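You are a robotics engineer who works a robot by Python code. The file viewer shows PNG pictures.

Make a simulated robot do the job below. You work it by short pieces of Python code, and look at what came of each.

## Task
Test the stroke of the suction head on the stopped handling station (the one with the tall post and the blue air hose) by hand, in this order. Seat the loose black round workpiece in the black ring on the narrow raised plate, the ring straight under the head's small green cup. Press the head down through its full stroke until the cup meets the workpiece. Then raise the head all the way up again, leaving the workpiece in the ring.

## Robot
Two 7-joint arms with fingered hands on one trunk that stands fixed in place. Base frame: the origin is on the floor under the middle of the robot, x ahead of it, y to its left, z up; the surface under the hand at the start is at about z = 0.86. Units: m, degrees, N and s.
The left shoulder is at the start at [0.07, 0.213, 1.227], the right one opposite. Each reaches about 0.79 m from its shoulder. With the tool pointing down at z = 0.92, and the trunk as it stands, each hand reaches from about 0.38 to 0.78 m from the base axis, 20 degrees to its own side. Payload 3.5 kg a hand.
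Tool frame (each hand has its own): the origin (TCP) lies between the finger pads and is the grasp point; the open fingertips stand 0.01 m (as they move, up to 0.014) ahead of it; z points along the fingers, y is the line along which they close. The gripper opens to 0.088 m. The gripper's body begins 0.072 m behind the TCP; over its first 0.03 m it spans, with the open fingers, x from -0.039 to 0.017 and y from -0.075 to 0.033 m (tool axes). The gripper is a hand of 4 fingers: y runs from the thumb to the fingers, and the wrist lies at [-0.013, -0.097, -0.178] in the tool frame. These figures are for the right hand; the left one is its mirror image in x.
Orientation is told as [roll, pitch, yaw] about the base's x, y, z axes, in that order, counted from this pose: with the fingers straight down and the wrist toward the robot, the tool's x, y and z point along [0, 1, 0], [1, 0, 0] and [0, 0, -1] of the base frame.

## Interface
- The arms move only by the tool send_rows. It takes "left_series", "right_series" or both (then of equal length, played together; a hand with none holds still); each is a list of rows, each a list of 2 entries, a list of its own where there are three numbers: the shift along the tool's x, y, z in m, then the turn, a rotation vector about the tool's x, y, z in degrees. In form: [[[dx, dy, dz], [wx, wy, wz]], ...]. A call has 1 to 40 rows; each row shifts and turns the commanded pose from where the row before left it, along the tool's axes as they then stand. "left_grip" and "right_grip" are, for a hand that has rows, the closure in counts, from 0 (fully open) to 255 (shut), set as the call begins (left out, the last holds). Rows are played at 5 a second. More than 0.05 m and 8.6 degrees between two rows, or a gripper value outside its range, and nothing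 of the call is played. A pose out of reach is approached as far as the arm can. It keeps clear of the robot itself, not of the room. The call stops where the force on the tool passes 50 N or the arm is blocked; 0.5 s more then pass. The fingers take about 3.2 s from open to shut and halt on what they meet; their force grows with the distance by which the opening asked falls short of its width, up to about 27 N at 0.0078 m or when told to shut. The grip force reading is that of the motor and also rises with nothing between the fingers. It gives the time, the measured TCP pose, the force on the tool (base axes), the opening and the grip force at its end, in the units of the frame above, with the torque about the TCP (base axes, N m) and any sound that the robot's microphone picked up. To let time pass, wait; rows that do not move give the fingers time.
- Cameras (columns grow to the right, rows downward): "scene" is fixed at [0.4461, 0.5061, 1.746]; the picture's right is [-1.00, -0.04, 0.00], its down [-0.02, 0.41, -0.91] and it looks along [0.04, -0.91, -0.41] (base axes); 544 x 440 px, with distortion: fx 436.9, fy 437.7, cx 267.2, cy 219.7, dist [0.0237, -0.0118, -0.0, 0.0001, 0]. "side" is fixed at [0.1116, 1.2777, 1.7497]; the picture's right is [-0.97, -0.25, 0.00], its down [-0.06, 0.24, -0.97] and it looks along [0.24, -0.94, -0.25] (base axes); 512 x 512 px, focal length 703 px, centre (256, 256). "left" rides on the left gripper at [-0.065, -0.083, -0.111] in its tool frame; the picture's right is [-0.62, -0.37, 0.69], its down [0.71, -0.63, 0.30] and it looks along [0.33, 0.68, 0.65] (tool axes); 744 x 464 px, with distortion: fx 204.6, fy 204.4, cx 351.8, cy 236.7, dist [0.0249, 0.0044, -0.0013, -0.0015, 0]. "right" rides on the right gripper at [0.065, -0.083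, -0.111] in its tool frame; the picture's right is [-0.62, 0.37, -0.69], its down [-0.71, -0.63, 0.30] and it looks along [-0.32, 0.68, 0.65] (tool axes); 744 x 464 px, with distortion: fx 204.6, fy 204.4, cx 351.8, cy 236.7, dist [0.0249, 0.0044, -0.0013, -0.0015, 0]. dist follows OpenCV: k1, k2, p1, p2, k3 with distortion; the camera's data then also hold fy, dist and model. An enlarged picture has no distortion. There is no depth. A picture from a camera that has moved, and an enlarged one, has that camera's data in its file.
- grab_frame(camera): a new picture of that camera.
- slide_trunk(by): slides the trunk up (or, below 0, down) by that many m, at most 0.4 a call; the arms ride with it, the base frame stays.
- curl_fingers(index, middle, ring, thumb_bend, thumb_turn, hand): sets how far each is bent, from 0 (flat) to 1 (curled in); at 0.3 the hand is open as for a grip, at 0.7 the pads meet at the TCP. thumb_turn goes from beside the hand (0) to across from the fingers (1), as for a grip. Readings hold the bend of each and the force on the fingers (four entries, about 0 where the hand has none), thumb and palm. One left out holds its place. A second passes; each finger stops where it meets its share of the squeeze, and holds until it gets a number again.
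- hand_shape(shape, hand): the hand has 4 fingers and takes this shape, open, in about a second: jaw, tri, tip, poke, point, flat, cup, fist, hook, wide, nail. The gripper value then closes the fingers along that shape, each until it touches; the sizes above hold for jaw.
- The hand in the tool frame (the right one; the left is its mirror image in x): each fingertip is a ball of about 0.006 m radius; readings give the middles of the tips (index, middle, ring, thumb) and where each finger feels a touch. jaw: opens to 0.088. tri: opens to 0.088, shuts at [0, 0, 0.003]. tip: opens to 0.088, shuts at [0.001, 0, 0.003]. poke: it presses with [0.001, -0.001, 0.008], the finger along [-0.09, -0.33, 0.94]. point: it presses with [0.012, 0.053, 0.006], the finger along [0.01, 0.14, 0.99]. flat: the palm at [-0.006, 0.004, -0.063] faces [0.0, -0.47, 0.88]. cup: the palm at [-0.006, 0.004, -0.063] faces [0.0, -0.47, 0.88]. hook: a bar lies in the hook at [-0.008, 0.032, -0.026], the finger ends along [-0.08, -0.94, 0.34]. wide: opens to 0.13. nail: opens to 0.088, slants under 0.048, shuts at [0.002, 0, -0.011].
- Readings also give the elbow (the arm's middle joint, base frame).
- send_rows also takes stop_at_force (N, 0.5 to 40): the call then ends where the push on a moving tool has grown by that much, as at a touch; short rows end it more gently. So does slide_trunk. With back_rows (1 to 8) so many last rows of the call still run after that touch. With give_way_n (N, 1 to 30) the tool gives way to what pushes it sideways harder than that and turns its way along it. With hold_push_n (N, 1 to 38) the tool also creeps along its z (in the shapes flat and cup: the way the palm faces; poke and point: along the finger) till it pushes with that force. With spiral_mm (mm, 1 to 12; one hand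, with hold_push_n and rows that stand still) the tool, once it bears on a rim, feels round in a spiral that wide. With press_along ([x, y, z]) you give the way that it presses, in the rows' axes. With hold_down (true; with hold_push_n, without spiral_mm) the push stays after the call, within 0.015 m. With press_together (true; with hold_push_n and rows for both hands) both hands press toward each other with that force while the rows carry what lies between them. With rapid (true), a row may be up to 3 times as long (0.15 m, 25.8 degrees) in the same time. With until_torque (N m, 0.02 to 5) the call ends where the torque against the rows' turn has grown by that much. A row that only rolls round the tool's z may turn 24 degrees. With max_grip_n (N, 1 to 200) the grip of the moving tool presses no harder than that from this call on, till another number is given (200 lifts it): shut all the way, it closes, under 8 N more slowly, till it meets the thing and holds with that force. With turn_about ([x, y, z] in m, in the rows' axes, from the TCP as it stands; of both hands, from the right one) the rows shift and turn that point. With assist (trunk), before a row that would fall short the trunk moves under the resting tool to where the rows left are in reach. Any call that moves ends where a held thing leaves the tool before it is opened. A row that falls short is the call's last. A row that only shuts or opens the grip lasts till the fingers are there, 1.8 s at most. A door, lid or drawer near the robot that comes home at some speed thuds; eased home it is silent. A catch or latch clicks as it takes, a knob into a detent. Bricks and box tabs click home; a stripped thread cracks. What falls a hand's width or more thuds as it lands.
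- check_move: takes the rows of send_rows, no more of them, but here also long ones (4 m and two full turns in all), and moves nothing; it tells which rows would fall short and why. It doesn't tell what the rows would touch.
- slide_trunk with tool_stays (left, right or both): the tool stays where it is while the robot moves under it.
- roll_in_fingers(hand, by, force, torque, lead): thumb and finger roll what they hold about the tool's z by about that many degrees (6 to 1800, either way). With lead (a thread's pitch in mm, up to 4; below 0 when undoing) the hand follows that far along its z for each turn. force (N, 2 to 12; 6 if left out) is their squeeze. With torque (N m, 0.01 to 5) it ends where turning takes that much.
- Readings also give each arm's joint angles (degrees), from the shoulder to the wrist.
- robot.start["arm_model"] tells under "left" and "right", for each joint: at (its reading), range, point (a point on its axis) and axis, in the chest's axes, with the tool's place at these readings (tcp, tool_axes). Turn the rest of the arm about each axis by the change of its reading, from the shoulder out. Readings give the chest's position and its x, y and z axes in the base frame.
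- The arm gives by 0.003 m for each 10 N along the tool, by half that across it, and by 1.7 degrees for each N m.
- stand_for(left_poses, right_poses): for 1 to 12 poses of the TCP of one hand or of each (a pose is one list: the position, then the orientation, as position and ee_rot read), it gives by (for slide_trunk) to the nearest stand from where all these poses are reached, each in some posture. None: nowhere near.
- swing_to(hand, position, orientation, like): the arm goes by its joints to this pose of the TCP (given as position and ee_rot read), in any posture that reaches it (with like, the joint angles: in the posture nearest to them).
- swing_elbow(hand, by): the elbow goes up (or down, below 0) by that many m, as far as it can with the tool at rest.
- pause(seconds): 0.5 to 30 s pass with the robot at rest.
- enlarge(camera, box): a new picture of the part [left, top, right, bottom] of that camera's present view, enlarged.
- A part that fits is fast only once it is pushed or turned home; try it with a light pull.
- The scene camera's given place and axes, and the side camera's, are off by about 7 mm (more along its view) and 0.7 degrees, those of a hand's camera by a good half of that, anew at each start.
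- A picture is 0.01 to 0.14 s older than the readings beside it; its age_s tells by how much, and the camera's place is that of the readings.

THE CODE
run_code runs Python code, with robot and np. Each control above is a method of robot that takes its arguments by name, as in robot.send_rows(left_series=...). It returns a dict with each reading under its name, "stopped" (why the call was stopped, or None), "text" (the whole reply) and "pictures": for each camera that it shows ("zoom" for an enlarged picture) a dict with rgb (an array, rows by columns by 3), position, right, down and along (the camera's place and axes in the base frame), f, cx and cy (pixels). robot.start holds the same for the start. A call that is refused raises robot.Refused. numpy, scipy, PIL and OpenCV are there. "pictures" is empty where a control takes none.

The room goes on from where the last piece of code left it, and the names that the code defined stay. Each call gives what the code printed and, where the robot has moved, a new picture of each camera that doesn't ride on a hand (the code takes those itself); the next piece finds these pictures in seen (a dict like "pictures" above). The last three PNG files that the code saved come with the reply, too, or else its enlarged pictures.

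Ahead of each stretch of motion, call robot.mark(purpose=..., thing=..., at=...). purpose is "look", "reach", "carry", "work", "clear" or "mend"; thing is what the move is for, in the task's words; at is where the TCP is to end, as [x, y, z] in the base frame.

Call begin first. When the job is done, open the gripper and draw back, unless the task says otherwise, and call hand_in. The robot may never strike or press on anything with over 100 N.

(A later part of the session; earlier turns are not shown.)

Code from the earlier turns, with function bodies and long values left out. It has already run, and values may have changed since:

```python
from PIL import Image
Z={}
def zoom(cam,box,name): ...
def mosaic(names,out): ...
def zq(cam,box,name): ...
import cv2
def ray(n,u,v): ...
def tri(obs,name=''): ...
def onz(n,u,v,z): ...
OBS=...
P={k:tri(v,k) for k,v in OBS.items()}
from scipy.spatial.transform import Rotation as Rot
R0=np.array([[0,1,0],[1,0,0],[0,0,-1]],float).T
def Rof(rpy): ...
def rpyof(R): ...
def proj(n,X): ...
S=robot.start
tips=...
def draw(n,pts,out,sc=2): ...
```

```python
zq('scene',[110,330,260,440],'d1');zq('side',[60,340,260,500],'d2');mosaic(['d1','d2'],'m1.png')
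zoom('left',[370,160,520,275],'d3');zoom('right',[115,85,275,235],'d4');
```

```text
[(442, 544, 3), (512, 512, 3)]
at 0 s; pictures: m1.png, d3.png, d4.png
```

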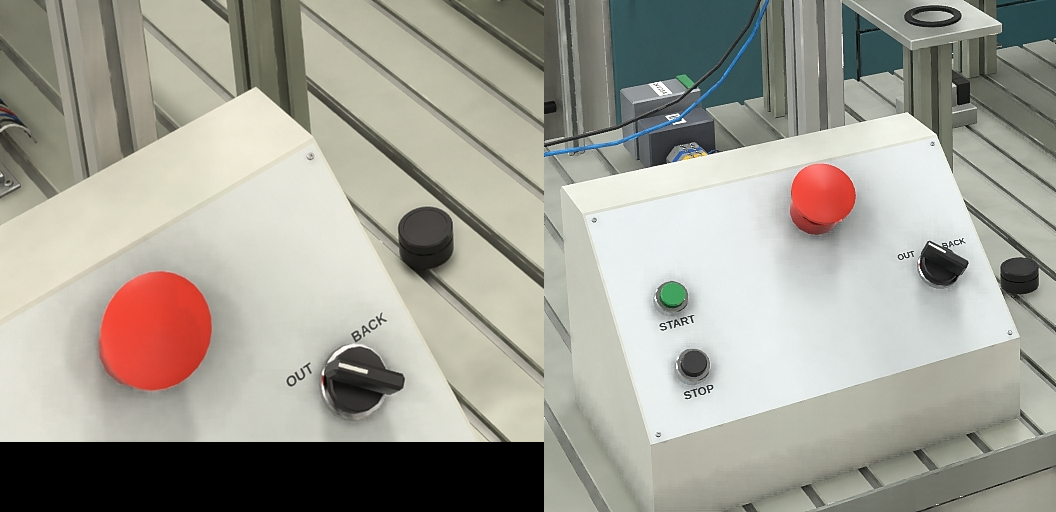

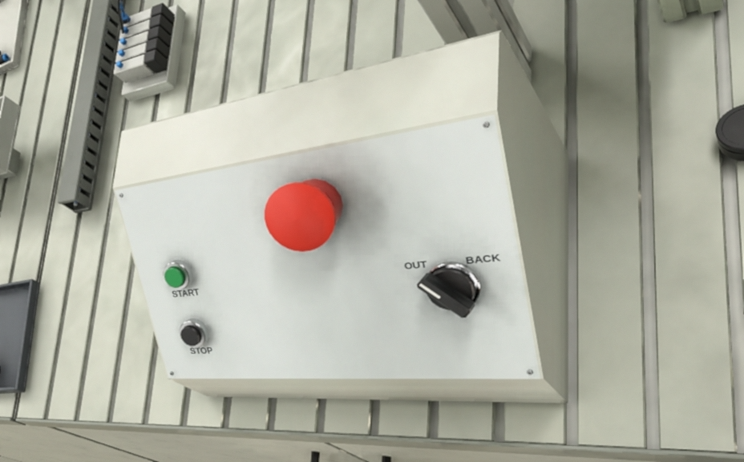

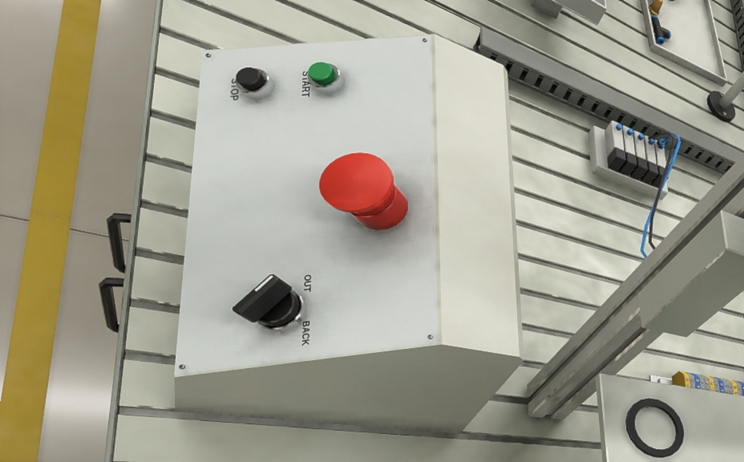

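```python
from scipy.optimize import least_squares
CAM={}
for n,p in Z.items():
    for c in('scene','side','left','right'):
        if np.linalg.norm(np.array(p['position'])-S['pictures'][c]['position'])<0.01: CAM[n]=c
OBS.update({
's_tr':[('d1',310,156),('d2',932.5-544,143.5),('d3',486.5,124.5),('d4',430,337)],
's_tl':[('d2',594-544,220),('d3',121.5,195.5),('d4',424.5,40)],
's_br':[('d2',1010-544,332.5),('d3',530,372),('d4',182,367)],
's_bl':[('d2',658-544,434.5),('d3',171.5,373),('d4',208.5,55.5)],
'desk_back_r':[('d1',256,87),('d2',908-544,113),('d3',499,31),('d4',520,357)],
})
OBS['box1']=[('l1',131,276),('rr1',310,12)]
h=lambda a:(a+.5)/2-.5
KN=[('f1',h(240),h(550),tips['left'][2]),('f1',h(955),h(503),tips['left'][3]),('f2',h(272),h(646),tips['right'][0]),('f2',h(864),h(632),tips['right'][3]),
('f3',h(177),h(762),tips['left'][2]),('f3',h(868),h(775),tips['left'][3]),('f3',h(922),h(464),tips['right'][3]),('f3',h(408),h(458),tips['right'][0]),
('f4',h(646),h(156),tips['left'][0]),('f4',h(597),h(219),tips['left'][1]),('f4',h(531),h(267),tips['left'][2]),('f4',h(938),h(780),tips['left'][3]),
('f5',h(770),h(153),tips['right'][0]),('f5',h(818),h(216),tips['right'][1]),('f5',h(885),h(268),tips['right'][2]),('f5',h(480),h(790),tips['right'][3])]
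cams=['scene','side','left','right']
COR={c:np.zeros(6) for c in cams}
def corr(n,C=None):
    C=COR if C is None else C
    p=Z[n];x=C[CAM[n]];M=np.array([p['right'],p['down'],p['along']]).T
    M2=M@Rot.from_rotvec(x[3:]).as_matrix()
    q=dict(p);q['position']=np.array(p['position'])+M@x[:3];q['right'],q['down'],q['along']=M2.T
    return q
def T(obs,name=''): return tri([(corr(n),u,v) for n,u,v in obs],name)
def BA(skip=('box1',)):
    global COR
    keys=[k for k in OBS if k not in skip]
    import io,contextlib
    with contextlib.redirect_stdout(io.StringIO()): X0=[T(OBS[k]) for k in keys]
    x0=np.concatenate([COR[c] for c in cams]+X0)
    def res(x):
        C={c:x[6*i:6*i+6] for i,c in enumerate(cams)};Q={k:x[24+3*i:27+3*i] for i,k in enumerate(keys)}
        cache={};r=[]
        def e(n,u,v,X,s):
            if n not in cache: cache[n]=corr(n,C)
            o,d=ray(cache[n],u,v);r.extend(np.cross(X-o,d)/s)
        for k in keys:
            for n,u,v in OBS[k]: e(n,u,v,Q[k],0.0007 if k[:2] in('s_','ri','wp','pc') else 0.0015)
        for n,u,v,X in KN: e(n,u,v,X,0.001)
        for c in cams:
            s=1 if c in('scene','side') else .55
            r.extend(C[c]/(s*np.array([.007,.007,.012,.012,.012,.012])))
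        r.extend((Q['cup']-Q['ring1'])[:2]/0.001)
        for a,b in(('ring1','ring2'),('pc1','pc2'),('s_tr','s_tl'),('s_br','s_bl'),('endtop1','endtop2')): r.append((Q[a][2]-Q[b][2])/0.0007)
        return np.array(r)
    s=least_squares(res,x0,loss='soft_l1',x_scale=0.01)
    COR={c:s.x[6*i:6*i+6] for i,c in enumerate(cams)}
    for c in cams: print(c,(COR[c][:3]*1000).round(1),np.degrees(COR[c][3:]).round(2))
    print('cost',s.cost)
    for k in OBS: P[k]=T(OBS[k],k)
    print([round(float(1000*np.linalg.norm(np.cross(X-ray(corr(n),u,v)[0],ray(corr(n),u,v)[1]))),1) for n,u,v,X in KN])
def tri(obs,name=''):
    A=np.zeros((3,3));b=np.zeros(3);R=[ray(*o) for o in obs]
    for o,d in R:
        M=np.eye(3)-np.outer(d,d);A+=M;b+=M@o
    X=np.linalg.solve(A,b)
    print(name,X.round(4),[round(float(1000*np.linalg.norm(np.cross(X-o,d))),1) for o,d in R])
    return X
BA()
```

```text
scene [  8.8   0.5 -17.9] [0.18 0.66 0.42]
side [  4.3  -5.6 -10.5] [ 0.21 -0.67 -0.23]
left [-0.3  1.3  1.7] [-0.01  0.23 -0.39]
right [-1.2  0.1  6.2] [-0.49 -0.5  -0.09]
cost 15.794732225067731
cup [ 0.6755 -0.4042  1.3534] [0.6, 0.6, 0.6, 0.7]
ring1 [ 0.676  -0.4045  1.1306] [0.1, 0.2, 0.5, 0.4]
ring2 [ 0.844  -0.5718  1.1323] [0.1, 0.1]
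wp [ 0.5695 -0.3564  0.8818] [0.1, 0.3, 0.7, 1.0]
pc1 [ 0.6757 -0.3342  1.1271] [0.3, 0.1, 0.5, 0.2]
pc2 [ 0.6022 -0.4079  1.126 ] [0.4, 0.6, 1.1, 0.7]
gb [ 0.6674 -0.3728  1.5103] [0.6, 0.3, 0.4]
endtop1 [ 0.6243 -0.4091  1.4604] [0.2, 0.4, 0.4]
endtop2 [ 0.5966 -0.4394  1.4597] [0.3, 0.4, 0.5]
box1 [ 0.7544 -0.3246  1.2866] [10.0, 10.0]
fit [ 0.7061 -0.4014  1.6366] [0.3, 0.3, 0.3]
fit2 [ 0.6851 -0.3805  1.54  ] [0.2, 0.2, 0.0]
s_tr [ 0.6165 -0.2208  1.0697] [0.2, 0.1, 0.2, 0.2]
s_tl [0.8456 0.0103 1.0698] [0.2, 0.4, 0.2]
s_br [ 0.5103 -0.115   0.9437] [0.2, 0.2, 0.1]
s_bl [0.7396 0.1161 0.944 ] [0.1, 0.1, 0.0]
desk_back_r [ 0.6612 -0.2767  1.0743] [0.4, 1.1, 1.2, 0.3]
[0.2, 0.4, 0.8, 0.7, 0.3, 0.6, 0.3, 1.4, 0.4, 0.1, 0.6, 0.8, 0.6, 0.3, 1.4, 0.5]
at 0 s; pictures: none, as the robot has not moved
```

```python
YAW=-44.75
RS=Rot.from_euler('z',YAW,degrees=True).as_matrix();OS=np.array([P['ring1'][0],P['ring1'][1],0])
def st(X): return RS.T@(np.array(X)-OS)
def ba(x): return RS@np.array(x,float)+OS
import io,contextlib
def TS(obs,name):
    f=io.StringIO()
    with contextlib.redirect_stdout(f): X=T(obs)
    print(name,st(X).round(4),f.getvalue().split(']')[1]);return st(X)
def OZ(n,u,v,z): return st(onz(corr(n),u,v,z)).round(4)
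def OP(n,u,v,ax,val):
    o,d=ray(corr(n),u,v);o=st(o);d=RS.T@d;return (o+d*(val-o[ax])/d[ax]).round(4)
for k in P: print(k,st(P[k]).round(4))
TS([('a2',299,80),('b2',302,101),('rr2',296,276)],'ub top front right')
TS([('a2',227,128),('b2',220,145),('rr2',261,235)],'ub bot front left')
TS([('a2',158,73),('b2',157,93)],'ub top back left')
TS([('a2',240,256),('b2',222,292)],'lb top front left')
TS([('a2',306,238),('b2',299,285)],'lb top front right')
TS([('a2',242,280),('b2',222,321)],'lb bot front left')
TS([('a2',301,171),('b2',299,208)],'carr top front left')
TS([('a2',319,167),('b2',322,206)],'carr top front right')
TS([('a2',309,313),('b2',300,376)],'carr bot front left')
TS([('a2',351,321),('b2',345,388)],'end bot left')
TS([('a2',361,336),('b2',353,407)],'lip top left')
TS([('a2',420,318),('b2',427,399)],'lip top right')
TS([('a2',186,188),('b2',172,218)],'fitting top')
TS([('a2',205,296),('b2',181,343)],'fitting bottom')
TS([('a2',247,312),('b2',229,371)],'hex top')
TS([('a2',250,352),('b2',229,419)],'hex bot')
TS([('h1',273,164),('h2',818-544,186)],'front cyl top')
TS([('h1',241,140),('h2',790-544,161)],'back cyl top')
TS([('h1',185,37),('h2',736-544,50)],'hose top')
TS([('p1',109,40),('p2',699-544,54)],'post top front left')
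TS([('p1',190,41),('p2',760-544,54)],'post top front right')
TS([('p1',74,41),('p2',673-544,54)],'post top back left')
TS([('r1',100,193),('r2',639-544,134),('rr1',247,155)],'box bot')
print('ring',[OZ('rr1',u,v,1.1306) for u,v in[(147,295),(161,298),(229,310),(242,312),(186,256),(188,269),(204,340),(206,353)]])
print('ring r2',[OZ('r2',u-544,v,1.1306) for u,v in[(704,240),(729,240),(869,236),(895,236)]])
print('wp',[OZ('w2',u-544,v,.8818) for u,v in[(734,222),(862,220)]])
TS([('w1',278,258),('w2',798-544,286)],'wp bottom')
```

```text
cup [-5.0000e-04 -1.0000e-04  1.3534e+00]
ring1 [0.     0.     1.1306]
ring2 [ 2.3710e-01 -5.0000e-04  1.1323e+00]
wp [-0.1095 -0.0408  0.8818]
pc1 [-0.0496  0.0497  1.1271]
pc2 [-0.05   -0.0544  1.126 ]
gb [-0.0283  0.0164  1.5103]
endtop1 [-0.0334 -0.0397  1.4604]
endtop2 [-0.0318 -0.0807  1.4597]
box1 [-5.0000e-04  1.1190e-01  1.2866e+00]
fit [0.0193 0.0234 1.6366]
fit2 [-0.0104  0.0234  1.54  ]
s_tr [-0.1715  0.0886  1.0697]
s_tl [-0.1715  0.414   1.0698]
s_br [-0.3214  0.0889  0.9437]
s_bl [-0.3213  0.4145  0.944 ]
desk_back_r [-0.1004  0.0803  1.0743]
ub top front right [-0.0297 -0.0217  1.5104]  [0.1, 0.6, 0.6
ub bot front left [-0.0287  0.0171  1.4948]  [0.6, 0.6, 0.7
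ub top back left [0.0286 0.0177 1.51  ]  [0.1, 0.1
lb top front left [-0.0278  0.0166  1.4331]  [0.2, 0.2
lb top front right [-0.0267 -0.0206  1.4326]  [0.1, 0.1
lb bot front left [-0.0261  0.0159  1.4205]  [0.1, 0.1
carr top front left [-0.0241 -0.0225  1.465 ]  [0.2, 0.2
carr top front right [-0.0232 -0.0336  1.4646]  [0.2, 0.2
carr bot front left [-0.0198 -0.0237  1.3916]  [0.3, 0.3
end bot left [-0.0347 -0.0377  1.3877]  [0.1, 0.1
lip top left [-0.0391 -0.0396  1.3802]  [0.3, 0.3
lip top right [-0.0388 -0.0759  1.3798]  [0.3, 0.3
fitting top [0.0033 0.0238 1.4606]  [0.1, 0.1
fitting bottom [-0.0035  0.0237  1.4081]  [0.3, 0.3
hex top [-1.6000e-03  5.0000e-04  1.3933e+00]  [0.2, 0.2
hex bot [-1.8000e-03  9.0000e-04  1.3723e+00]  [0.1, 0.1
front cyl top [-0.02   -0.0019  1.6285]  [0.0, 0.0
back cyl top [ 7.100e-03 -1.200e-03  1.638e+00]  [0.2, 0.2
hose top [-0.0017  0.0296  1.6895]  [0.0, 0.0
post top front left [-0.0446  0.1638  1.7703]  [0.2, 0.2
post top front right [-0.0326  0.1175  1.7706]  [0.1, 0.1
post top back left [0.0183 0.1557 1.7708]  [0.4, 0.4
box bot [-0.0046  0.0617  1.1795]  [12.7, 5.6, 17.8
ring [array([-0.0303,  0.0026,  1.1306]), array([-0.022 ,  0.0016,  1.1306]), array([ 0.021 , -0.0016,  1.1306]), array([ 0.0297, -0.002 ,  1.1306]), array([-0.0034,  0.03  ,  1.1306]), array([-0.003 ,  0.0218,  1.1306]), array([ 0.0022, -0.0219,  1.1306]), array([ 0.0026, -0.0299,  1.1306])]
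ring r2 [array([0.0131, 0.0268, 1.1306]), array([0.0091, 0.02  , 1.1306]), array([-0.0096, -0.0196,  1.1306]), array([-0.0137, -0.0266,  1.1306])]
wp [array([-0.1009, -0.0231,  0.8818]), array([-0.1198, -0.0582,  0.8818])]
wp bottom [-0.1101 -0.0406  0.8594]  [0.1, 0.1
at 0 s; pictures: none, as the robot has not moved
```

```python
def zq(cam,box,name):
    r=robot.enlarge(camera=cam,box=box)
    p=r['pictures']['zoom']; Z[name]=p; CAM[name]=cam
    return p
def save(n): Image.fromarray(np.array(Z[n]['rgb'],dtype=np.uint8)).save(n+'.png')
def zoom(cam,box,name): zq(cam,box,name);save(name)
def grab(cam,name,sv=True):
    Z[name]=robot.grab_frame(camera=cam)['pictures'][cam];CAM[name]=cam
    if sv: save(name)
zq('scene',[240,200,440,400],'n1');zq('side',[270,260,440,430],'n2');mosaic(['n1','n2'],'m1.png')
zoom('right',[335,125,425,205],'hd')
zoom('right',[80,290,360,464],'n3')
```

```text
[(442, 544, 3), (512, 512, 3)]
at 0 s; pictures: m1.png, hd.png, n3.png
```

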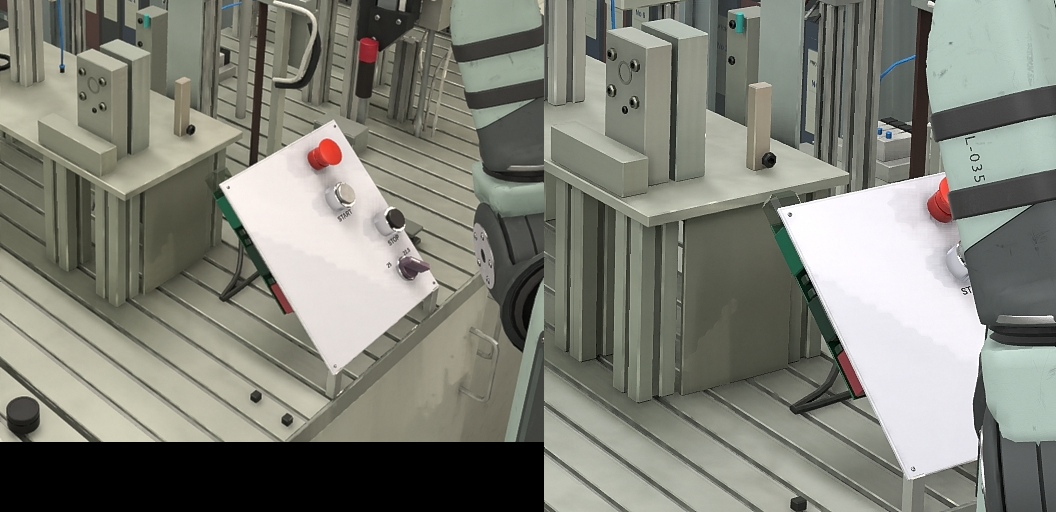

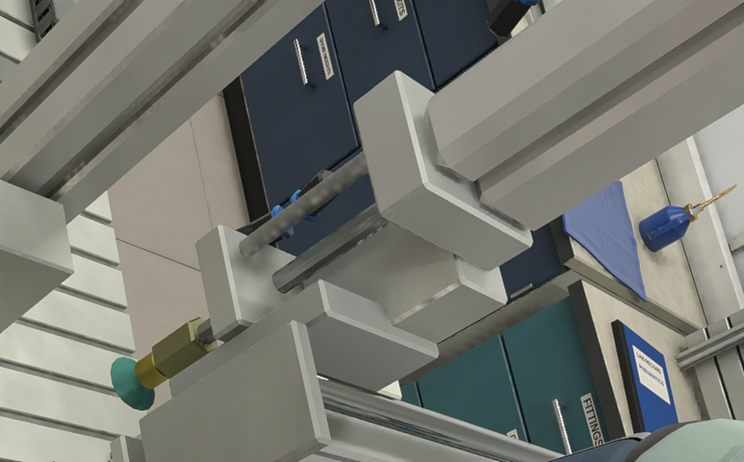

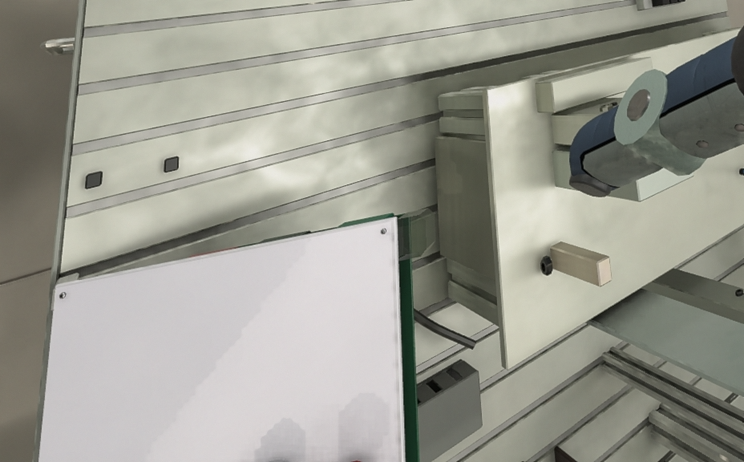

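```python
print('rodA',OZ('hd',248,247,1.433),OZ('a2',243,245,1.433),OZ('b2',226,285,1.433))
print('rodB',OZ('hd',284,282,1.433))
print('lb',OZ('hd',219,225,1.433),OZ('hd',241,322,1.433))
print('ub',[OZ('hd',u,v,1.5103) for u,v in[(396,70),(426,183),(532,235)]])
print('cyl base',[OZ('hd',u,v,1.512) for u,v in[(429,100),(434,150),(441,166),(470,181),(482,203),(526,227)]])
print('carr',[OZ('hd',u,v,1.465) for u,v in[(320,280),(328,315),(438,347)]])
TS([('n1',228,187),('n2',790-544,214),('n3',383,231)],'panel2 tl')
TS([('n1',334,367),('n2',913-544,469),('n3',62,295)],'panel2 bl')
TS([('n1',123,196),('n2',646-544,218),('n3',487,88)],'table2 corner')
print('shoulder',st([0.07,-0.213,1.227]),'tcp',st(S['right_position']),'left',st(S['left_position']))
AM=S['arm_model']
def fk(q,hand='right',chest=None):
    m=AM[hand];Rr=np.eye(3);t=np.zeros(3);pts=[]
    for i in range(7):
        p=np.array(m['point'][i]);a=np.array(m['axis'][i]);a=a/np.linalg.norm(a)
        pts.append(Rr@p+t)
        Ri=Rot.from_rotvec(a*np.radians(q[i]-m['at'][i])).as_matrix()
        t=t+Rr@(p-Ri@p);Rr=Rr@Ri
    c=np.array(S['chest position'] if chest is None else chest);A=np.array(S['chest axes']).T
    return A@(Rr@np.array(m['tcp'])+t)+c,A@Rr@np.array(m['tool_axes']).T,[A@p+c for p in pts]
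print(fk(S['right_joint angles'])[:2])
def iks(pos,R,n=40,hand='right',chest=None,seed=0):
    rg=np.array(AM[hand]['range']);out=[];g=np.random.default_rng(seed)
    for k in range(n):
        q0=rg[:,0]+(rg[:,1]-rg[:,0])*g.uniform(.1,.9,7)
        def f(q):
            p,Rr,_=fk(q,hand,chest);return np.r_[(p-pos)*5,Rot.from_matrix(Rr@R.T).as_rotvec()]
        s=least_squares(f,q0,bounds=(rg[:,0],rg[:,1]),max_nfev=60)
        if s.cost<1e-6: out.append((float(np.min(np.minimum(s.x-rg[:,0],rg[:,1]-s.x))),s.x))
    out.sort(key=lambda a:-a[0]);return out
for nm,pos,rpy in[('pick',ba([-.11,-.041,.88]),[0,0,-45]),('pick',ba([-.11,-.041,.88]),[0,0,-20]),('place',ba([0,0,1.147]),[0,0,-45]),('place',ba([0,0,1.147]),[0,0,-20]),('top',ba([-.02,0,1.427]),[0,-90,-45]),('bot',ba([-.02,0,1.227]),[0,-90,-45])]:
    o=iks(pos,Rof(rpy),12);print(nm,rpy,len(o))
    for m,q in o[:3]: print('  ',round(m),q.round(0),fk(q)[2][3].round(3))
```

```text
rodA [-0.0138  0.0087  1.433 ] [-0.0152  0.0071  1.433 ] [-0.0133  0.0072  1.433 ]
rodB [ 2.300e-03 -1.000e-04  1.433e+00]
lb [-0.0268  0.0128  1.433 ] [-0.0258 -0.0235  1.433 ]
ub [array([-0.0286,  0.0168,  1.5103]), array([-0.0281, -0.0213,  1.5103]), array([ 0.0319, -0.0181,  1.5103])]
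cyl base [array([-0.0167,  0.0105,  1.512 ]), array([-0.0217, -0.0089,  1.512 ]), array([-0.02  , -0.0137,  1.512 ]), array([-0.0044, -0.0128,  1.512 ]), array([-5.000e-04, -1.900e-02,  1.512e+00]), array([ 0.0252, -0.0185,  1.512 ])]
carr [array([-0.0234, -0.0254,  1.465 ]), array([-0.0234, -0.0377,  1.465 ]), array([ 0.0379, -0.0331,  1.465 ])]
panel2 tl [-0.1573 -0.3483  1.0783]  [0.5, 0.6, 0.8
panel2 bl [-0.3388 -0.3478  0.9032]  [1.2, 1.1, 0.4
table2 corner [-0.0559 -0.2594  1.0579]  [1.1, 0.7, 0.8
shoulder [-0.56513317 -0.29064023  1.227     ] tcp [-0.20195267 -0.2080077   1.5471    ] left [-0.49629359  0.02584625  1.5477    ]
(array([ 0.38251311, -0.40813939,  1.54849078]), array([[-7.50981839e-04,  1.00000437e+00, -7.42891404e-04],
       [ 1.00000224e+00,  8.42260991e-04, -1.10500075e-03],
       [-1.10470291e-03, -7.43824622e-04, -1.00000724e+00]]))
pick [0, 0, -45] 5
   39 [107.  28.  27.  85.  45.  16.  12.] [ 0.331 -0.34   1.282]
   33 [103.  34.  39.  83.  51.  21.   5.] [ 0.323 -0.363  1.264]
   25 [95. 41. 58. 81. 59. 29. -4.] [ 0.309 -0.388  1.23 ]
pick [0, 0, -20] 7
   54 [110.  40.  27.  90.  26.  19. -22.] [ 0.299 -0.392  1.282]
   50 [114.  27.   8.  90.  14.  16.  -9.] [ 0.323 -0.343  1.31 ]
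   41 [ 88.  55.  68.  87.  43.  29. -43.] [ 0.262 -0.438  1.211]
place [0, 0, -45] 6
   35 [122.  12.   8.  42.  43. -37.  -4.] [ 0.33  -0.272  1.356]
   30 [125.   7. -11.  50.  20. -41.  16.] [ 0.324 -0.256  1.372]
   16 [111.  12.  28.  18.  64. -31. -30.] [ 0.35  -0.26   1.309]
place [0, 0, -20] 7
   41 [129.  19.   2.  54.  17. -34. -13.] [ 0.304 -0.307  1.382]
   28 [119.  28.  44.  39.  56. -20. -51.] [ 0.316 -0.332  1.342]
   24 [118.  28.  50.  36.  60. -17. -55.] [ 0.319 -0.331  1.336]
top [0, -90, -45] 8
   31 [137.  36.  32.  85. -12.  84. -75.] [ 0.257 -0.374  1.39 ]
   19 [ 118.   40.   50.   76.  -65.   74. -132.] [ 0.29  -0.387  1.321]
   18 [ 116.   40.   52.   75.  -66.   73. -134.] [ 0.292 -0.387  1.317]
bot [0, -90, -45] 6
   12 [117.  29.  22.  85.  -3. 103. -45.] [ 0.316 -0.346  1.324]
   12 [117.  26.  15.  85. -20. 103. -57.] [ 0.32  -0.338  1.325]
   4 [  56.   32.  119.   71.  -80.   22. -167.] [ 0.295 -0.347  1.089]
at 0 s; pictures: none, as the robot has not moved
```

```python
from scipy.interpolate import PchipInterpolator
last=S
def cur(): return np.array(last['right_position']),Rof(last['right_ee_rot'])
def mkpath(wps,n,start=None,ease=True):
    p0,Ra=cur() if start is None else start
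    ps=[p0]+[np.array(w[0],float) for w in wps];Rs=[Ra]+[w[1] for w in wps]
    rv=[Rot.from_matrix(R@Ra.T).as_rotvec() for R in Rs]
    s=np.r_[0,np.cumsum([max(np.linalg.norm(ps[i+1]-ps[i]),0.25*Rot.from_matrix(Rs[i+1]@Rs[i].T).magnitude(),1e-5) for i in range(len(wps))])]
    fp=PchipInterpolator(s,np.array([st(p) for p in ps]));fr=PchipInterpolator(s,np.array(rv))
    w=np.ones(n)
    if ease and n>=5:
        k=min(4,n//2);ramp=np.arange(1,k+1)/(k+1);w[:k]=ramp;w[-k:]=ramp[::-1]
    t=np.cumsum(w)/w.sum()*s[-1]
    return [(p0,Ra)]+[(ba(fp(a)),Rot.from_rotvec(fr(a)).as_matrix()@Ra) for a in t]
def rowsof(path):
    return [[(Ra.T@(pb-pa)).tolist(),Rot.from_matrix(Ra.T@Rb).as_rotvec(degrees=True).tolist()] for (pa,Ra),(pb,Rb) in zip(path[:-1],path[1:])]
def show(r):
    global last;last=r
    print('stopped:',r['stopped'])
    print('\n'.join(l for l in r['text'].split('\n') if not l.startswith('left_') and not l.startswith('chest axes')))
    p,R=cur();print('TCP st',st(p).round(4),'tips st',[st(p+R@np.array(t)).round(4).tolist() for t in r['right_fingertips']])
RG=Rof([0,0,-35])
W=P['wp'].copy()
G=W+RG@np.array([0.002,0,0])
hover=np.r_[G[:2],0.925]
path=mkpath([(ba([-0.175,-0.085,1.16]),Rof([0,0,-25])),(ba([-0.118,-0.041,0.98]),RG),(hover,RG)],22)
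rows=rowsof(path)
print(max(np.linalg.norm(r[0]) for r in rows))
print(robot.check_move(right_series=rows)['text'])
```

```text
0.03721267854675095
right hand would fall short: row 1, 2, 3, 4, 5, 6, 7, 8, 9, 10, 11, 12, 13, 14, 15, 16, 17, 18, 19, 20, 21, 22 (row 1: the arm would meet the robot's body; short by 0.006 m and 0.0 degrees; another posture of the arm reaches the last pose; with assist the robot looks for a place from which the rows are in reach)
right fingertips at the last pose, as now bent (base frame): [[0.613, -0.378, 0.924], [0.606, -0.39, 0.923], [0.598, -0.402, 0.926], [0.529, -0.326, 0.925]]
at 0 s; pictures: scene, side
```

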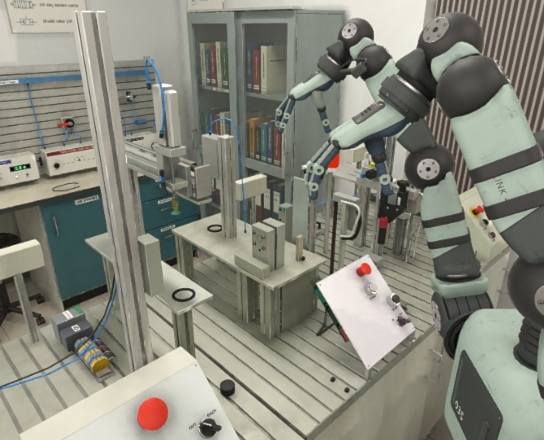

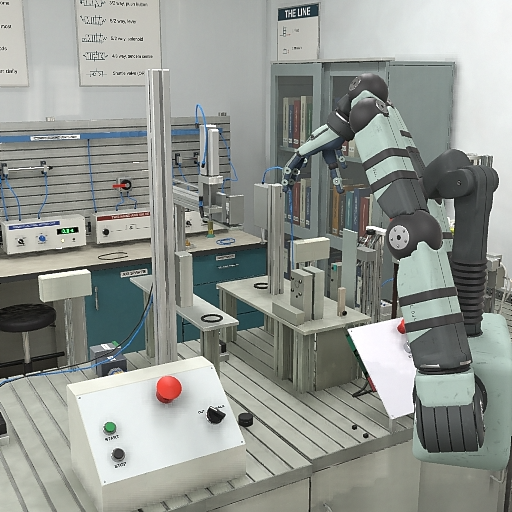

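```python
p0,Ra=cur()
for d in([0,0,-.04],[.04,0,0],[.03,0,-.03],[0,-.04,0],[0,.04,0],[-.04,0,0],[0,0,.02],[0.05,0,-.2],[0.12,0.03,-.4]):
    print(d,robot.check_move(right_series=rowsof([(p0,Ra),(p0+d,Ra)]))['text'].split('\n')[0])
for rpy in([0,-8,0],[0,8,0],[0,0,-8],[8,0,0]):
    print(rpy,robot.check_move(right_series=rowsof([(p0,Ra),(p0,Rof(rpy))]))['text'].split('\n')[0])
```

```text
[0, 0, -0.04] right hand would fall short: row 1 (row 1: the arm would meet the robot's body; short by 0.038 m and 0.0 degrees; another posture of the arm reaches the last pose; with assist the robot looks for a place from which the rows are in reach)
[0.04, 0, 0] right hand would fall short: row 1 (row 1: the arm is stretched; short by 0.016 m and 0.0 degrees; the last pose is in reach with the trunk moved by 0.05 m; with assist the robot looks for a place from which the rows are in reach)
[0.03, 0, -0.03] right hand would fall short: row 1 (row 1: the arm would meet the robot's body; short by 0.033 m and 0.0 degrees; another posture of the arm reaches the last pose; with assist the robot looks for a place from which the rows are in reach)
[0, -0.04, 0] right hand would fall short: row 1 (row 1: the arm is stretched; short by 0.015 m and 0.0 degrees; the last pose is in reach with the trunk moved by 0.05 m; with assist the robot looks for a place from which the rows are in reach)
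[0, 0.04, 0] right hand would fall short: row 1 (row 1: the arm would meet the robot's body; short by 0.036 m and 0.0 degrees; another posture of the arm reaches the last pose; with assist the robot looks for a place from which the rows are in reach)
[-0.04, 0, 0] right hand would fall short: row 1 (row 1: the arm would meet the robot's body; short by 0.039 m and 0.0 degrees; no clear posture reaches the last pose from here; with assist the robot looks for a place from which the rows are in reach)
[0, 0, 0.02] right hand would fall short: row 1 (row 1: the arm is stretched; short by 0.009 m and 0.0 degrees; the last pose is in reach with the trunk moved by 0.05 m; with assist the robot looks for a place from which the rows are in reach)
[0.05, 0, -0.2] right hand would fall short: row 1 (row 1: the arm would meet the robot's body; short by 0.204 m and 0.0 degrees; another posture of the arm reaches the last pose; with assist the robot looks for a place from which the rows are in reach)
[0.12, 0.03, -0.4] right hand would fall short: row 1 (row 1: the arm would meet the robot's body; short by 0.416 m and 0.0 degrees; another posture of the arm reaches the last pose; with assist the robot looks for a place from which the rows are in reach)
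[0, -8, 0] right hand would fall short: row 1 (row 1: the arm would meet the robot's body; short by 0.0 m and 8.0 degrees; another posture of the arm reaches the last pose; with assist the robot looks for a place from which the rows are in reach)
[0, 8, 0] right hand would fall short: row 1 (row 1: joint 6 at its end (1 is at the shoulder); short by 0.001 m and 4.0 degrees; the last pose is in reach with the trunk moved by 0.05 m; with assist the robot looks for a place from which the rows are in reach)
[0, 0, -8] every row is in reach
[8, 0, 0] every row is in reach
at 0 s; pictures: scene, side
```

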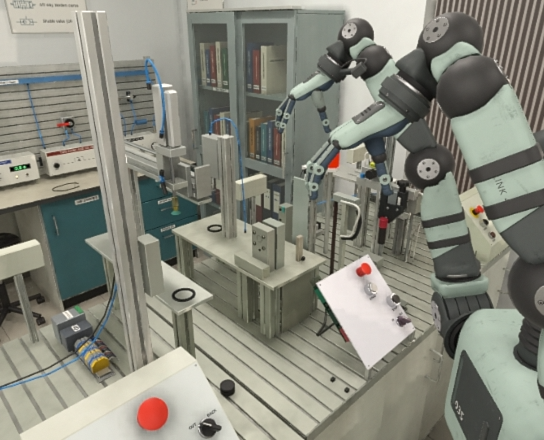

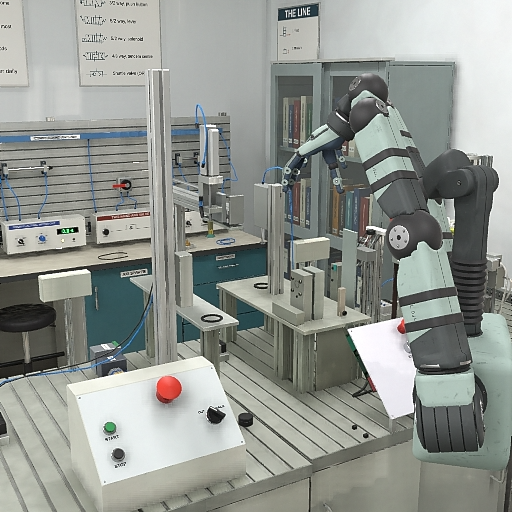

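```python
def chk(path): return robot.check_move(right_series=rowsof(path))['text'].split('\n')[0]
for rpy,d in(([0,0,-8],[0,0,0]),([0,0,-20],[0,0,0]),([0,0,-35],[0,0,0]),([8,0,0],[0,0,0]),([8,0,-10],[0,0,0]),([0,0,-8],[0.02,0,-0.012]),([0,0,0],[0.04,0,-0.02]),([0,0,-10],[0.0,0,-0.01])):
    pa=[(p0,Ra),(p0+d,Rof(rpy)),(ba([-0.175,-0.085,1.16]),Rof([0,0,-35])),(ba([-0.118,-0.041,0.98]),RG),(hover,RG)]
    print(rpy,d,chk(pa))
```

```text
[0, 0, -8] [0, 0, 0] right hand would fall short: row 2, 3, 4 (row 2: the arm would meet the robot's body; short by 0.404 m and 27.0 degrees; another posture of the arm reaches the last pose; with assist the robot looks for a place from which the rows are in reach)
[0, 0, -20] [0, 0, 0] right hand would fall short: row 2, 3, 4 (row 2: joint 1, 5 at its end (1 is at the shoulder); short by 0.328 m and 12.0 degrees; another posture of the arm reaches the last pose; with assist the robot looks for a place from which the rows are in reach)
[0, 0, -35] [0, 0, 0] right hand would fall short: row 2, 3, 4 (row 2: joint 1, 5 at its end (1 is at the shoulder); short by 0.327 m and 0.0 degrees; another posture of the arm reaches the last pose; with assist the robot looks for a place from which the rows are in reach)
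[8, 0, 0] [0, 0, 0] right hand would fall short: row 2, 3, 4 (row 2: the arm would meet the robot's body; short by 0.4 m and 35.0 degrees; another posture of the arm reaches the last pose; with assist the robot looks for a place from which the rows are in reach)
[8, 0, -10] [0, 0, 0] right hand would fall short: row 2, 3, 4 (row 2: the arm would meet the robot's body; short by 0.398 m and 25.0 degrees; another posture of the arm reaches the last pose; with assist the robot looks for a place from which the rows are in reach)
[0, 0, -8] [0.02, 0, -0.012] right hand would fall short: row 2, 3, 4 (row 2: the arm would meet the robot's body; short by 0.371 m and 26.0 degrees; another posture of the arm reaches the last pose; with assist the robot looks for a place from which the rows are in reach)
[0, 0, 0] [0.04, 0, -0.02] right hand would fall short: row 2, 3 (row 2: joint 1, 5 at its end (1 is at the shoulder); short by 0.285 m and 26.0 degrees; another posture of the arm reaches the last pose; with assist the robot looks for a place from which the rows are in reach)
[0, 0, -10] [0.0, 0, -0.01] right hand would fall short: row 1, 2, 3, 4 (row 1: the arm would meet the robot's body; short by 0.009 m and 9.0 degrees; another posture of the arm reaches the last pose; with assist the robot looks for a place from which the rows are in reach)
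at 0 s; pictures: scene, side
```

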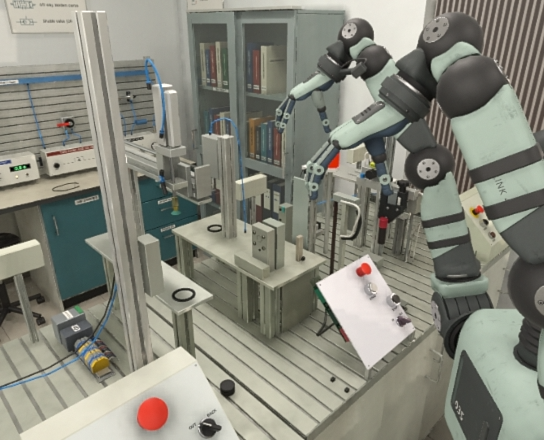

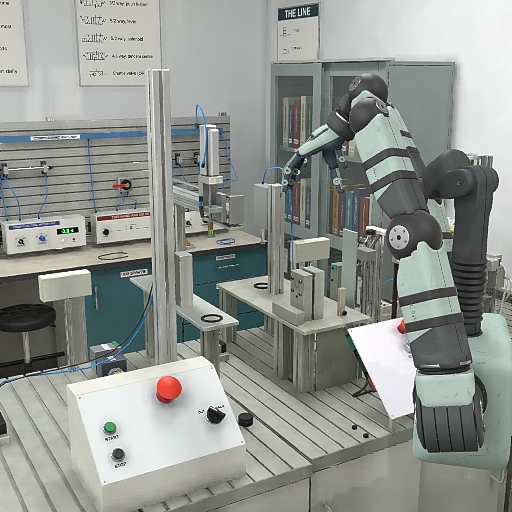

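```python
q0=np.array(S['right_joint angles'])
np.set_printoptions(suppress=True,linewidth=160)
for tgt in([-0.19,-0.075,1.12],[-0.16,-0.06,1.04],[-0.135,-0.05,0.98]):
    o=iks(ba(tgt),RG,16)
    for m,q in o[:2]:
        print(tgt,round(m),q.round(0))
        for t in np.linspace(0,1,9):
            p,R,pts=fk(q0+(q-q0)*t)
            print('    ',st(p).round(3),'finger',st(p+R@[-.02,.062,.009]).round(3),'cam',st(p+R@[.065,-.083,-.111]).round(3),rpyof(R).round(0))
```

```text
[-0.19, -0.075, 1.12] 16 [151.  41.  35. 116.  68.   3.   5.]
     [-0.206 -0.209  1.548] finger [-0.148 -0.18   1.539] cam [-0.311 -0.221  1.659] [-0.  0.  0.]
     [-0.155 -0.171  1.49 ] finger [-0.095 -0.148  1.477] cam [-0.248 -0.183  1.611] [ 8.  1. -7.]
     [-0.122 -0.137  1.422] finger [-0.061 -0.121  1.404] cam [-0.203 -0.142  1.552] [ 14.   5. -14.]
     [-0.109 -0.108  1.35 ] finger [-0.048 -0.1    1.326] cam [-0.178 -0.103  1.486] [ 16.   9. -21.]
     [-0.112 -0.088  1.28 ] finger [-0.052 -0.088  1.253] cam [-0.173 -0.07   1.419] [ 14.  13. -28.]
     [-0.127 -0.077  1.219] finger [-0.067 -0.083  1.191] cam [-0.186 -0.045  1.356] [ 11.  14. -33.]
     [-0.148 -0.073  1.17 ] finger [-0.088 -0.084  1.146] cam [-0.212 -0.029  1.302] [  6.  12. -37.]
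     [-0.17  -0.074  1.137] finger [-0.108 -0.086  1.119] cam [-0.246 -0.023  1.26 ] [  2.   7. -37.]
     [-0.19  -0.075  1.12 ] finger [-0.126 -0.084  1.111] cam [-0.283 -0.025  1.231] [  0.  -0. -35.]
[-0.19, -0.075, 1.12] 9 [156. -14. -24. 120.  -8.  -8.  28.]
     [-0.206 -0.209  1.548] finger [-0.148 -0.18   1.539] cam [-0.311 -0.221  1.659] [-0.  0.  0.]
     [-0.172 -0.171  1.51 ] finger [-0.111 -0.149  1.5  ] cam [-0.277 -0.162  1.621] [-3.  3. -7.]
     [-0.146 -0.136  1.464] finger [-0.083 -0.121  1.453] cam [-0.252 -0.112  1.572] [ -6.   4. -13.]
     [-0.129 -0.107  1.41 ] finger [-0.065 -0.097  1.4  ] cam [-0.234 -0.071  1.515] [ -9.   4. -17.]
     [-0.121 -0.084  1.351] finger [-0.056 -0.078  1.343] cam [-0.226 -0.04   1.453] [-10.   3. -21.]
     [-0.124 -0.069  1.29 ] finger [-0.059 -0.067  1.282] cam [-0.228 -0.021  1.391] [ -9.   2. -24.]
     [-0.137 -0.062  1.228] finger [-0.071 -0.064  1.221] cam [-0.239 -0.012  1.331] [ -7.   1. -27.]
     [-0.159 -0.065  1.171] finger [-0.094 -0.069  1.163] cam [-0.257 -0.014  1.277] [ -4.   0. -31.]
     [-0.19  -0.075  1.12 ] finger [-0.126 -0.084  1.111] cam [-0.283 -0.025  1.231] [  0.  -0. -35.]
[-0.16, -0.06, 1.04] 28 [139.  37.  28. 110.  56.  11.   5.]
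     [-0.206 -0.209  1.548] finger [-0.148 -0.18   1.539] cam [-0.311 -0.221  1.659] [-0.  0.  0.]
     [-0.146 -0.169  1.486] finger [-0.085 -0.146  1.474] cam [-0.242 -0.176  1.605] [ 6.  1. -7.]
     [-0.103 -0.133  1.412] finger [-0.042 -0.118  1.395] cam [-0.19  -0.132  1.537] [ 10.   4. -14.]
     [-0.08  -0.105  1.331] finger [-0.018 -0.098  1.311] cam [-0.159 -0.092  1.461] [ 11.   7. -22.]
     [-0.075 -0.085  1.251] finger [-0.013 -0.086  1.229] cam [-0.148 -0.059  1.383] [  9.   9. -28.]
     [-0.084 -0.073  1.178] finger [-0.023 -0.08   1.156] cam [-0.155 -0.034  1.308] [  6.  10. -33.]
     [-0.104 -0.067  1.117] finger [-0.042 -0.078  1.098] cam [-0.178 -0.019  1.242] [  3.   8. -36.]
     [-0.131 -0.064  1.07 ] finger [-0.068 -0.075  1.056] cam [-0.212 -0.011  1.189] [  1.   5. -37.]
     [-0.16 -0.06  1.04] finger [-0.096 -0.069  1.031] cam [-0.253 -0.01   1.151] [ -0.   0. -35.]
[-0.16, -0.06, 1.04] 26 [144.  24.  11. 112.  39.   6.  12.]
     [-0.206 -0.209  1.548] finger [-0.148 -0.18   1.539] cam [-0.311 -0.221  1.659] [-0.  0.  0.]
     [-0.152 -0.171  1.493] finger [-0.091 -0.149  1.482] cam [-0.251 -0.174  1.61 ] [ 3.  2. -7.]
     [-0.112 -0.137  1.427] finger [-0.049 -0.123  1.413] cam [-0.204 -0.129  1.549] [  5.   3. -14.]
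     [-0.086 -0.11   1.355] finger [-0.023 -0.103  1.338] cam [-0.174 -0.089  1.479] [  6.   5. -21.]
     [-0.076 -0.089  1.28 ] finger [-0.013 -0.089  1.262] cam [-0.16  -0.057  1.404] [  5.   6. -27.]
     [-0.081 -0.074  1.207] finger [-0.017 -0.08   1.19 ] cam [-0.162 -0.032  1.329] [  3.   6. -32.]
     [-0.097 -0.066  1.141] finger [-0.034 -0.075  1.127] cam [-0.18  -0.017  1.26 ] [  1.   5. -35.]
     [-0.124 -0.062  1.085] finger [-0.061 -0.072  1.073] cam [-0.211 -0.009  1.2  ] [ -0.   3. -36.]
     [-0.16 -0.06  1.04] finger [-0.095 -0.069  1.031] cam [-0.253 -0.01   1.151] [  0.   0. -35.]
[-0.135, -0.05, 0.98] 37 [133.  20.   7. 104.  30.   9.  13.]
     [-0.206 -0.209  1.548] finger [-0.148 -0.18   1.539] cam [-0.311 -0.221  1.659] [-0.  0.  0.]
     [-0.146 -0.167  1.491] finger [-0.085 -0.145  1.479] cam [-0.246 -0.167  1.606] [ 2.  2. -7.]
     [-0.099 -0.13   1.421] finger [-0.037 -0.116  1.407] cam [-0.196 -0.117  1.539] [  3.   3. -14.]
     [-0.068 -0.1    1.342] finger [-0.004 -0.093  1.328] cam [-0.16  -0.075  1.462] [  2.   4. -21.]
     [-0.053 -0.077  1.261] finger [ 0.011 -0.077  1.246] cam [-0.142 -0.041  1.379] [  1.   5. -26.]
     [-0.053 -0.062  1.18 ] finger [ 0.011 -0.066  1.166] cam [-0.141 -0.017  1.296] [ -0.   4. -30.]
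     [-0.068 -0.053  1.104] finger [-0.004 -0.061  1.092] cam [-0.156 -0.003  1.218] [ -1.   3. -33.]
     [-0.096 -0.05   1.036] finger [-0.032 -0.059  1.026] cam [-0.186  0.003  1.148] [ -1.   2. -35.]
     [-0.135 -0.05   0.98 ] finger [-0.071 -0.059  0.971] cam [-0.228  0.     1.091] [ -0.   0. -35.]
[-0.135, -0.05, 0.98] 37 [133.  19.   6. 104.  29.   9.  14.]
     [-0.206 -0.209  1.548] finger [-0.148 -0.18   1.539] cam [-0.311 -0.221  1.659] [-0.  0.  0.]
     [-0.146 -0.167  1.491] finger [-0.085 -0.145  1.48 ] cam [-0.247 -0.166  1.606] [ 2.  2. -7.]
     [-0.1   -0.13   1.422] finger [-0.037 -0.116  1.408] cam [-0.196 -0.116  1.54 ] [  2.   3. -14.]
     [-0.069 -0.1    1.344] finger [-0.005 -0.093  1.329] cam [-0.161 -0.074  1.463] [  2.   4. -21.]
     [-0.053 -0.077  1.262] finger [ 0.011 -0.076  1.248] cam [-0.143 -0.04   1.38 ] [  1.   5. -26.]
     [-0.053 -0.062  1.181] finger [ 0.011 -0.066  1.168] cam [-0.142 -0.016  1.297] [ -0.   4. -30.]
     [-0.068 -0.053  1.105] finger [-0.003 -0.06   1.093] cam [-0.157 -0.002  1.219] [ -1.   3. -33.]
     [-0.096 -0.05   1.037] finger [-0.031 -0.059  1.027] cam [-0.186  0.003  1.149] [ -1.   2. -35.]
     [-0.135 -0.05   0.98 ] finger [-0.071 -0.059  0.971] cam [-0.228  0.     1.091] [  0.  -0. -35.]
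at 0 s; pictures: none, as the robot has not moved
```

```python
rg=np.array(AM['right']['range'])
def ikn(pos,R,ql,chest=None):
    def f(q):
        p,Rr,_=fk(q,'right',chest);return np.r_[(p-pos)*500,100*Rot.from_matrix(Rr@R.T).as_rotvec(),np.radians(q-ql)*0.5]
    return least_squares(f,np.clip(ql,rg[:,0]+.1,rg[:,1]-.1),bounds=(rg[:,0],rg[:,1])).x
for tgt,y in(([-0.19,-0.12,1.30],-20),([-0.18,-0.11,1.25],-20),([-0.19,-0.11,1.20],-20),([-0.20,-0.10,1.15],-25)):
  for ql in([140,35,15,90,30,-30,-15],[125,45,45,90,50,-10,-35]):
    q=ikn(ba(tgt),Rof([0,0,y]),np.array(ql,float))
    F=[st(fk(q0+(q-q0)*t)[0]+fk(q0+(q-q0)*t)[1]@[-.0,.062,.009]) for t in np.linspace(0,1,21)]
    print(tgt,q.round(0),'farthest finger',max(F,key=lambda a:a[0]).round(3))
```

```text
[-0.19, -0.12, 1.3] [170.  44.  42.  96.  82. -20. -34.] farthest finger [-0.087 -0.087  1.399]
[-0.19, -0.12, 1.3] [168.  46.  45.  96.  84. -18. -35.] farthest finger [-0.086 -0.083  1.396]
[-0.18, -0.11, 1.25] [170.  45.  33. 104.  71. -16. -27.] farthest finger [-0.076 -0.096  1.373]
[-0.18, -0.11, 1.25] [162.  51.  47. 102.  81. -11. -30.] farthest finger [-0.074 -0.084  1.378]
[-0.19, -0.11, 1.2] [170.  48.  29. 114.  66.  -9. -21.] farthest finger [-0.069 -0.103  1.341]
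[-0.19, -0.11, 1.2] [160.  56.  47. 112.  80.  -4. -24.] farthest finger [-0.07  -0.084  1.34 ]
[-0.2, -0.1, 1.15] [170.  34.  13. 122.  48.  -5.  -4.] farthest finger [-0.062 -0.106  1.335]
[-0.2, -0.1, 1.15] [154.  54.  45. 119.  77.   2. -11.] farthest finger [-0.064 -0.089  1.339]
at 0 s; pictures: none, as the robot has not moved
```

```python
BOX={'beam':([-.04,-.082,1.37],[.4,-.02,1.466]),'plate':([-.05,-.055,1.118],[.4,.05,1.131]),'head':([-.03,-.022,1.35],[.03,.03,1.69]),
'table2':([-.056,-.5,.86],[.4,-.259,1.2]),'panel2':([-.34,-.6,.86],[-.15,-.34,1.09]),'desk':([-.33,.08,.86],[-.10,.42,1.076]),'post':([-.045,.09,.86],[.02,.17,1.77]),'leg':([-.025,-.025,.86],[.025,.025,1.12])}
HP=[([x,.056,.003],.007) for x in(.005,-.009,-.023)]+[([x,.055,-.025],.008) for x in(.012,-.03)]+[([0,-.05,.001],.007),([.065,-.083,-.111],.025),([-.013,-.097,-.178],.05),([-.013,-.13,-.222],.055),([-.01,0,-.08],.03)]
def clear(p,R):
    b=(9,'')
    for x,r in HP:
        s=st(p+R@np.array(x))
        for k,(lo,hi) in BOX.items():
            d=np.linalg.norm(np.maximum(0,np.maximum(np.array(lo)-s,s-np.array(hi))))-r
            if d<b[0]: b=(round(float(d),3),k)
    return b
for tgt,y in(([-0.19,-0.11,1.10],-25),([-0.19,-0.12,1.07],-25),([-0.19,-0.13,1.08],-20),([-0.2,-0.10,1.10],-25),([-0.2,-0.11,1.06],-25)):
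  for ql in([135,40,30,110,50,5,-5],):
    q=ikn(ba(tgt),Rof([0,0,y]),np.array(ql,float))
    print(tgt,ba(tgt).round(3),q.round(0),min(clear(*fk(q0+(q-q0)*t)[:2]) for t in np.linspace(0,1,41)))
```

```text
[-0.19, -0.11, 1.1] [ 0.464 -0.349  1.1  ] [159.  50.  25. 123.  61.   7.  -9.] (0.025, 'beam')
[-0.19, -0.12, 1.07] [ 0.457 -0.356  1.07 ] [157.  53.  22. 125.  59.  13. -10.] (0.034, 'beam')
[-0.19, -0.13, 1.08] [ 0.45  -0.363  1.08 ] [163.  58.  20. 125.  59.  11. -19.] (0.046, 'beam')
[-0.2, -0.1, 1.1] [ 0.464 -0.335  1.1  ] [158.  48.  26. 124.  61.   7.  -6.] (0.019, 'beam')
[-0.2, -0.11, 1.06] [ 0.456 -0.342  1.06 ] [154.  51.  23. 126.  58.  14.  -6.] (0.027, 'beam')
at 0 s; pictures: none, as the robot has not moved
```

```python
for tgt,y in(([-0.14,-0.16,1.15],-15),([-0.15,-0.15,1.08],-20),([-0.16,-0.15,1.05],-20),([-0.15,-0.16,1.03],-20),([-0.14,-0.15,1.25],-12),([-0.16,-0.16,1.10],-15)):
  for ql in([135,40,30,110,50,5,-5],):
    q=ikn(ba(tgt),Rof([0,0,y]),np.array(ql,float))
    print(tgt,ba(tgt).round(3),q.round(0),min(clear(*fk(q0+(q-q0)*t)[:2]) for t in np.linspace(0,1,41)))
TS([('a',375,212),('b',438,286)],'post2 top')
TS([('a',339,205),('b',401,281)],'post2 hose')
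TS([('n1',120,68),('n2',653-544,48)],'block2 top')
```

```text
[-0.14, -0.16, 1.15] [ 0.464 -0.42   1.15 ] [170.  65.  25. 110.  68.  -1. -42.] (0.058, 'beam')
[-0.15, -0.15, 1.08] [ 0.464 -0.405  1.08 ] [165.  61.  14. 117.  56.   9. -30.] (0.057, 'table2')
[-0.16, -0.15, 1.05] [ 0.457 -0.398  1.05 ] [163.  62.  12. 120.  53.  14. -28.] (0.048, 'table2')
[-0.15, -0.16, 1.03] [ 0.457 -0.412  1.03 ] [163.  63.   7. 119.  47.  15. -32.] (0.032, 'table2')
[-0.14, -0.15, 1.25] [ 0.471 -0.412  1.25 ] [170.  55.  34.  95.  74. -16. -49.] (0.029, 'beam')
[-0.16, -0.16, 1.1] [ 0.45  -0.405  1.1  ] [170.  70.  21. 118.  66.   7. -38.] (0.057, 'table2')
post2 top [ 0.2543 -0.3567  1.4293]  [2.1, 2.1
post2 hose [ 0.3764 -0.3846  1.4157]  [1.1, 1.1
block2 top [-0.001  -0.3045  1.2053]  [2.8, 2.8
at 0 s; pictures: none, as the robot has not moved
```

```python
tgt=[-0.175,-0.135,1.06]
q=ikn(ba(tgt),Rof([0,0,-22]),np.array([130,45,35,115,55,10,-15.]))
c=min(clear(*fk(q0+(q-q0)*t)[:2]) for t in np.linspace(0,1,41));print(q.round(0),c)
assert c[0]>0.038
robot.mark(purpose='reach',thing='loose black round workpiece',at=[float(G[0]),float(G[1]),0.88])
show(robot.hand_shape(shape='tri',hand='right'))
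show(robot.swing_to(hand='right',position=ba(tgt).tolist(),orientation=[0,0,-22],like=q.tolist()))
path=mkpath([(ba([-0.118,-0.052,0.97]),RG),(hover,RG)],9)
print(chk(path))
```

```text
[152.  66.  32. 122.  66.  16. -22.] (0.038, 'beam')
Traceback (most recent call last):
  File "code21", line 5, in <module>
    assert c[0]>0.038
           ^^^^^^^^^^
AssertionError
at 0 s; pictures: none, as the robot has not moved
```

```python
tgt=[-0.175,-0.145,1.06]
q=ikn(ba(tgt),Rof([0,0,-22]),np.array([135,42,28,115,52,10,-15.]))
c=min(clear(*fk(q0+(q-q0)*t)[:2]) for t in np.linspace(0,1,41));print(q.round(0),c)
assert c[0]>0.04
robot.mark(purpose='reach',thing='loose black round workpiece',at=[float(G[0]),float(G[1]),0.88])
show(robot.hand_shape(shape='tri',hand='right'))
show(robot.swing_to(hand='right',position=ba(tgt).tolist(),orientation=[0,0,-22],like=q.tolist()))
path=mkpath([(ba([-0.118,-0.052,0.97]),RG),(hover,RG)],9)
print(chk(path))
```

```text
[161.  63.  19. 123.  60.  14. -22.] (0.058, 'beam')
stopped: None
time_s: 0.9
right_position: [0.3857, -0.4097, 1.5473]
right_ee_rot: [0.1, 0.1, 0.0]
right_contact_force: [-0.7, 0.5, -0.6]
right_torque: [-0.02, 0.01, 0.0]
right_finger_gap: 0.0864
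right_finger_force: 0.0
right_shape: tri
right_bend: [0.31, 0.3, 0.93, 0.3, 0.97]
right_finger forces: [0.1, 0.0, 0.1, 0.0, 0.0, 0.1]
right_fingertips: [[0.0074, 0.0498, 0.0023], [-0.0071, 0.0503, 0.0031], [-0.0213, -0.0058, -0.0431], [-0.0004, -0.0497, 0.0014]]
right_joint angles: [169.8, 14.7, -18.9, 27.7, 17.8, -104.2, -40.7]
right_elbow: [0.1482, -0.2978, 1.5]
trunk travel left (down, up): [-0.79, 0.05]
chest position: [0.0015, -0.0022, 1.2266]
TCP st [-0.2024 -0.2081  1.5473] tips st [[-0.1723, -0.1678, 1.5449], [-0.1617, -0.1777, 1.5441], [-0.1915, -0.2273, 1.5904], [-0.2375, -0.2433, 1.546]]
stopped: None
time_s: 4.8
right_position: [0.4498, -0.3851, 1.0596]
right_ee_rot: [0.0, 0.2, -22.2]
right_contact_force: [-1.0, -0.5, -0.2]
right_torque: [0.03, 0.0, 0.02]
right_finger_gap: 0.0864
right_finger_force: 0.0
right_shape: tri
right_bend: [0.31, 0.3, 0.95, 0.3, 0.97]
right_finger forces: [0.0, 0.0, 0.0, 0.1, 0.0, 0.1]
right_fingertips: [[0.0074, 0.0498, 0.0023], [-0.0071, 0.0503, 0.0031], [-0.021, -0.006, -0.0458], [-0.0004, -0.0497, 0.0014]]
right_joint angles: [161.6, 63.2, 19.3, 124.0, 60.7, 14.3, -21.4]
right_elbow: [0.1409, -0.4703, 1.3519]
trunk travel left (down, up): [-0.79, 0.05]
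chest position: [0.0018, -0.0027, 1.2265]
TCP st [-0.1742 -0.1455  1.0596] tips st [[-0.1311, -0.1195, 1.0571], [-0.1251, -0.1328, 1.0563], [-0.1716, -0.1671, 1.1054], [-0.22, -0.1649, 1.0584]]
every row is in reach
at 5 s; pictures: scene, side
```

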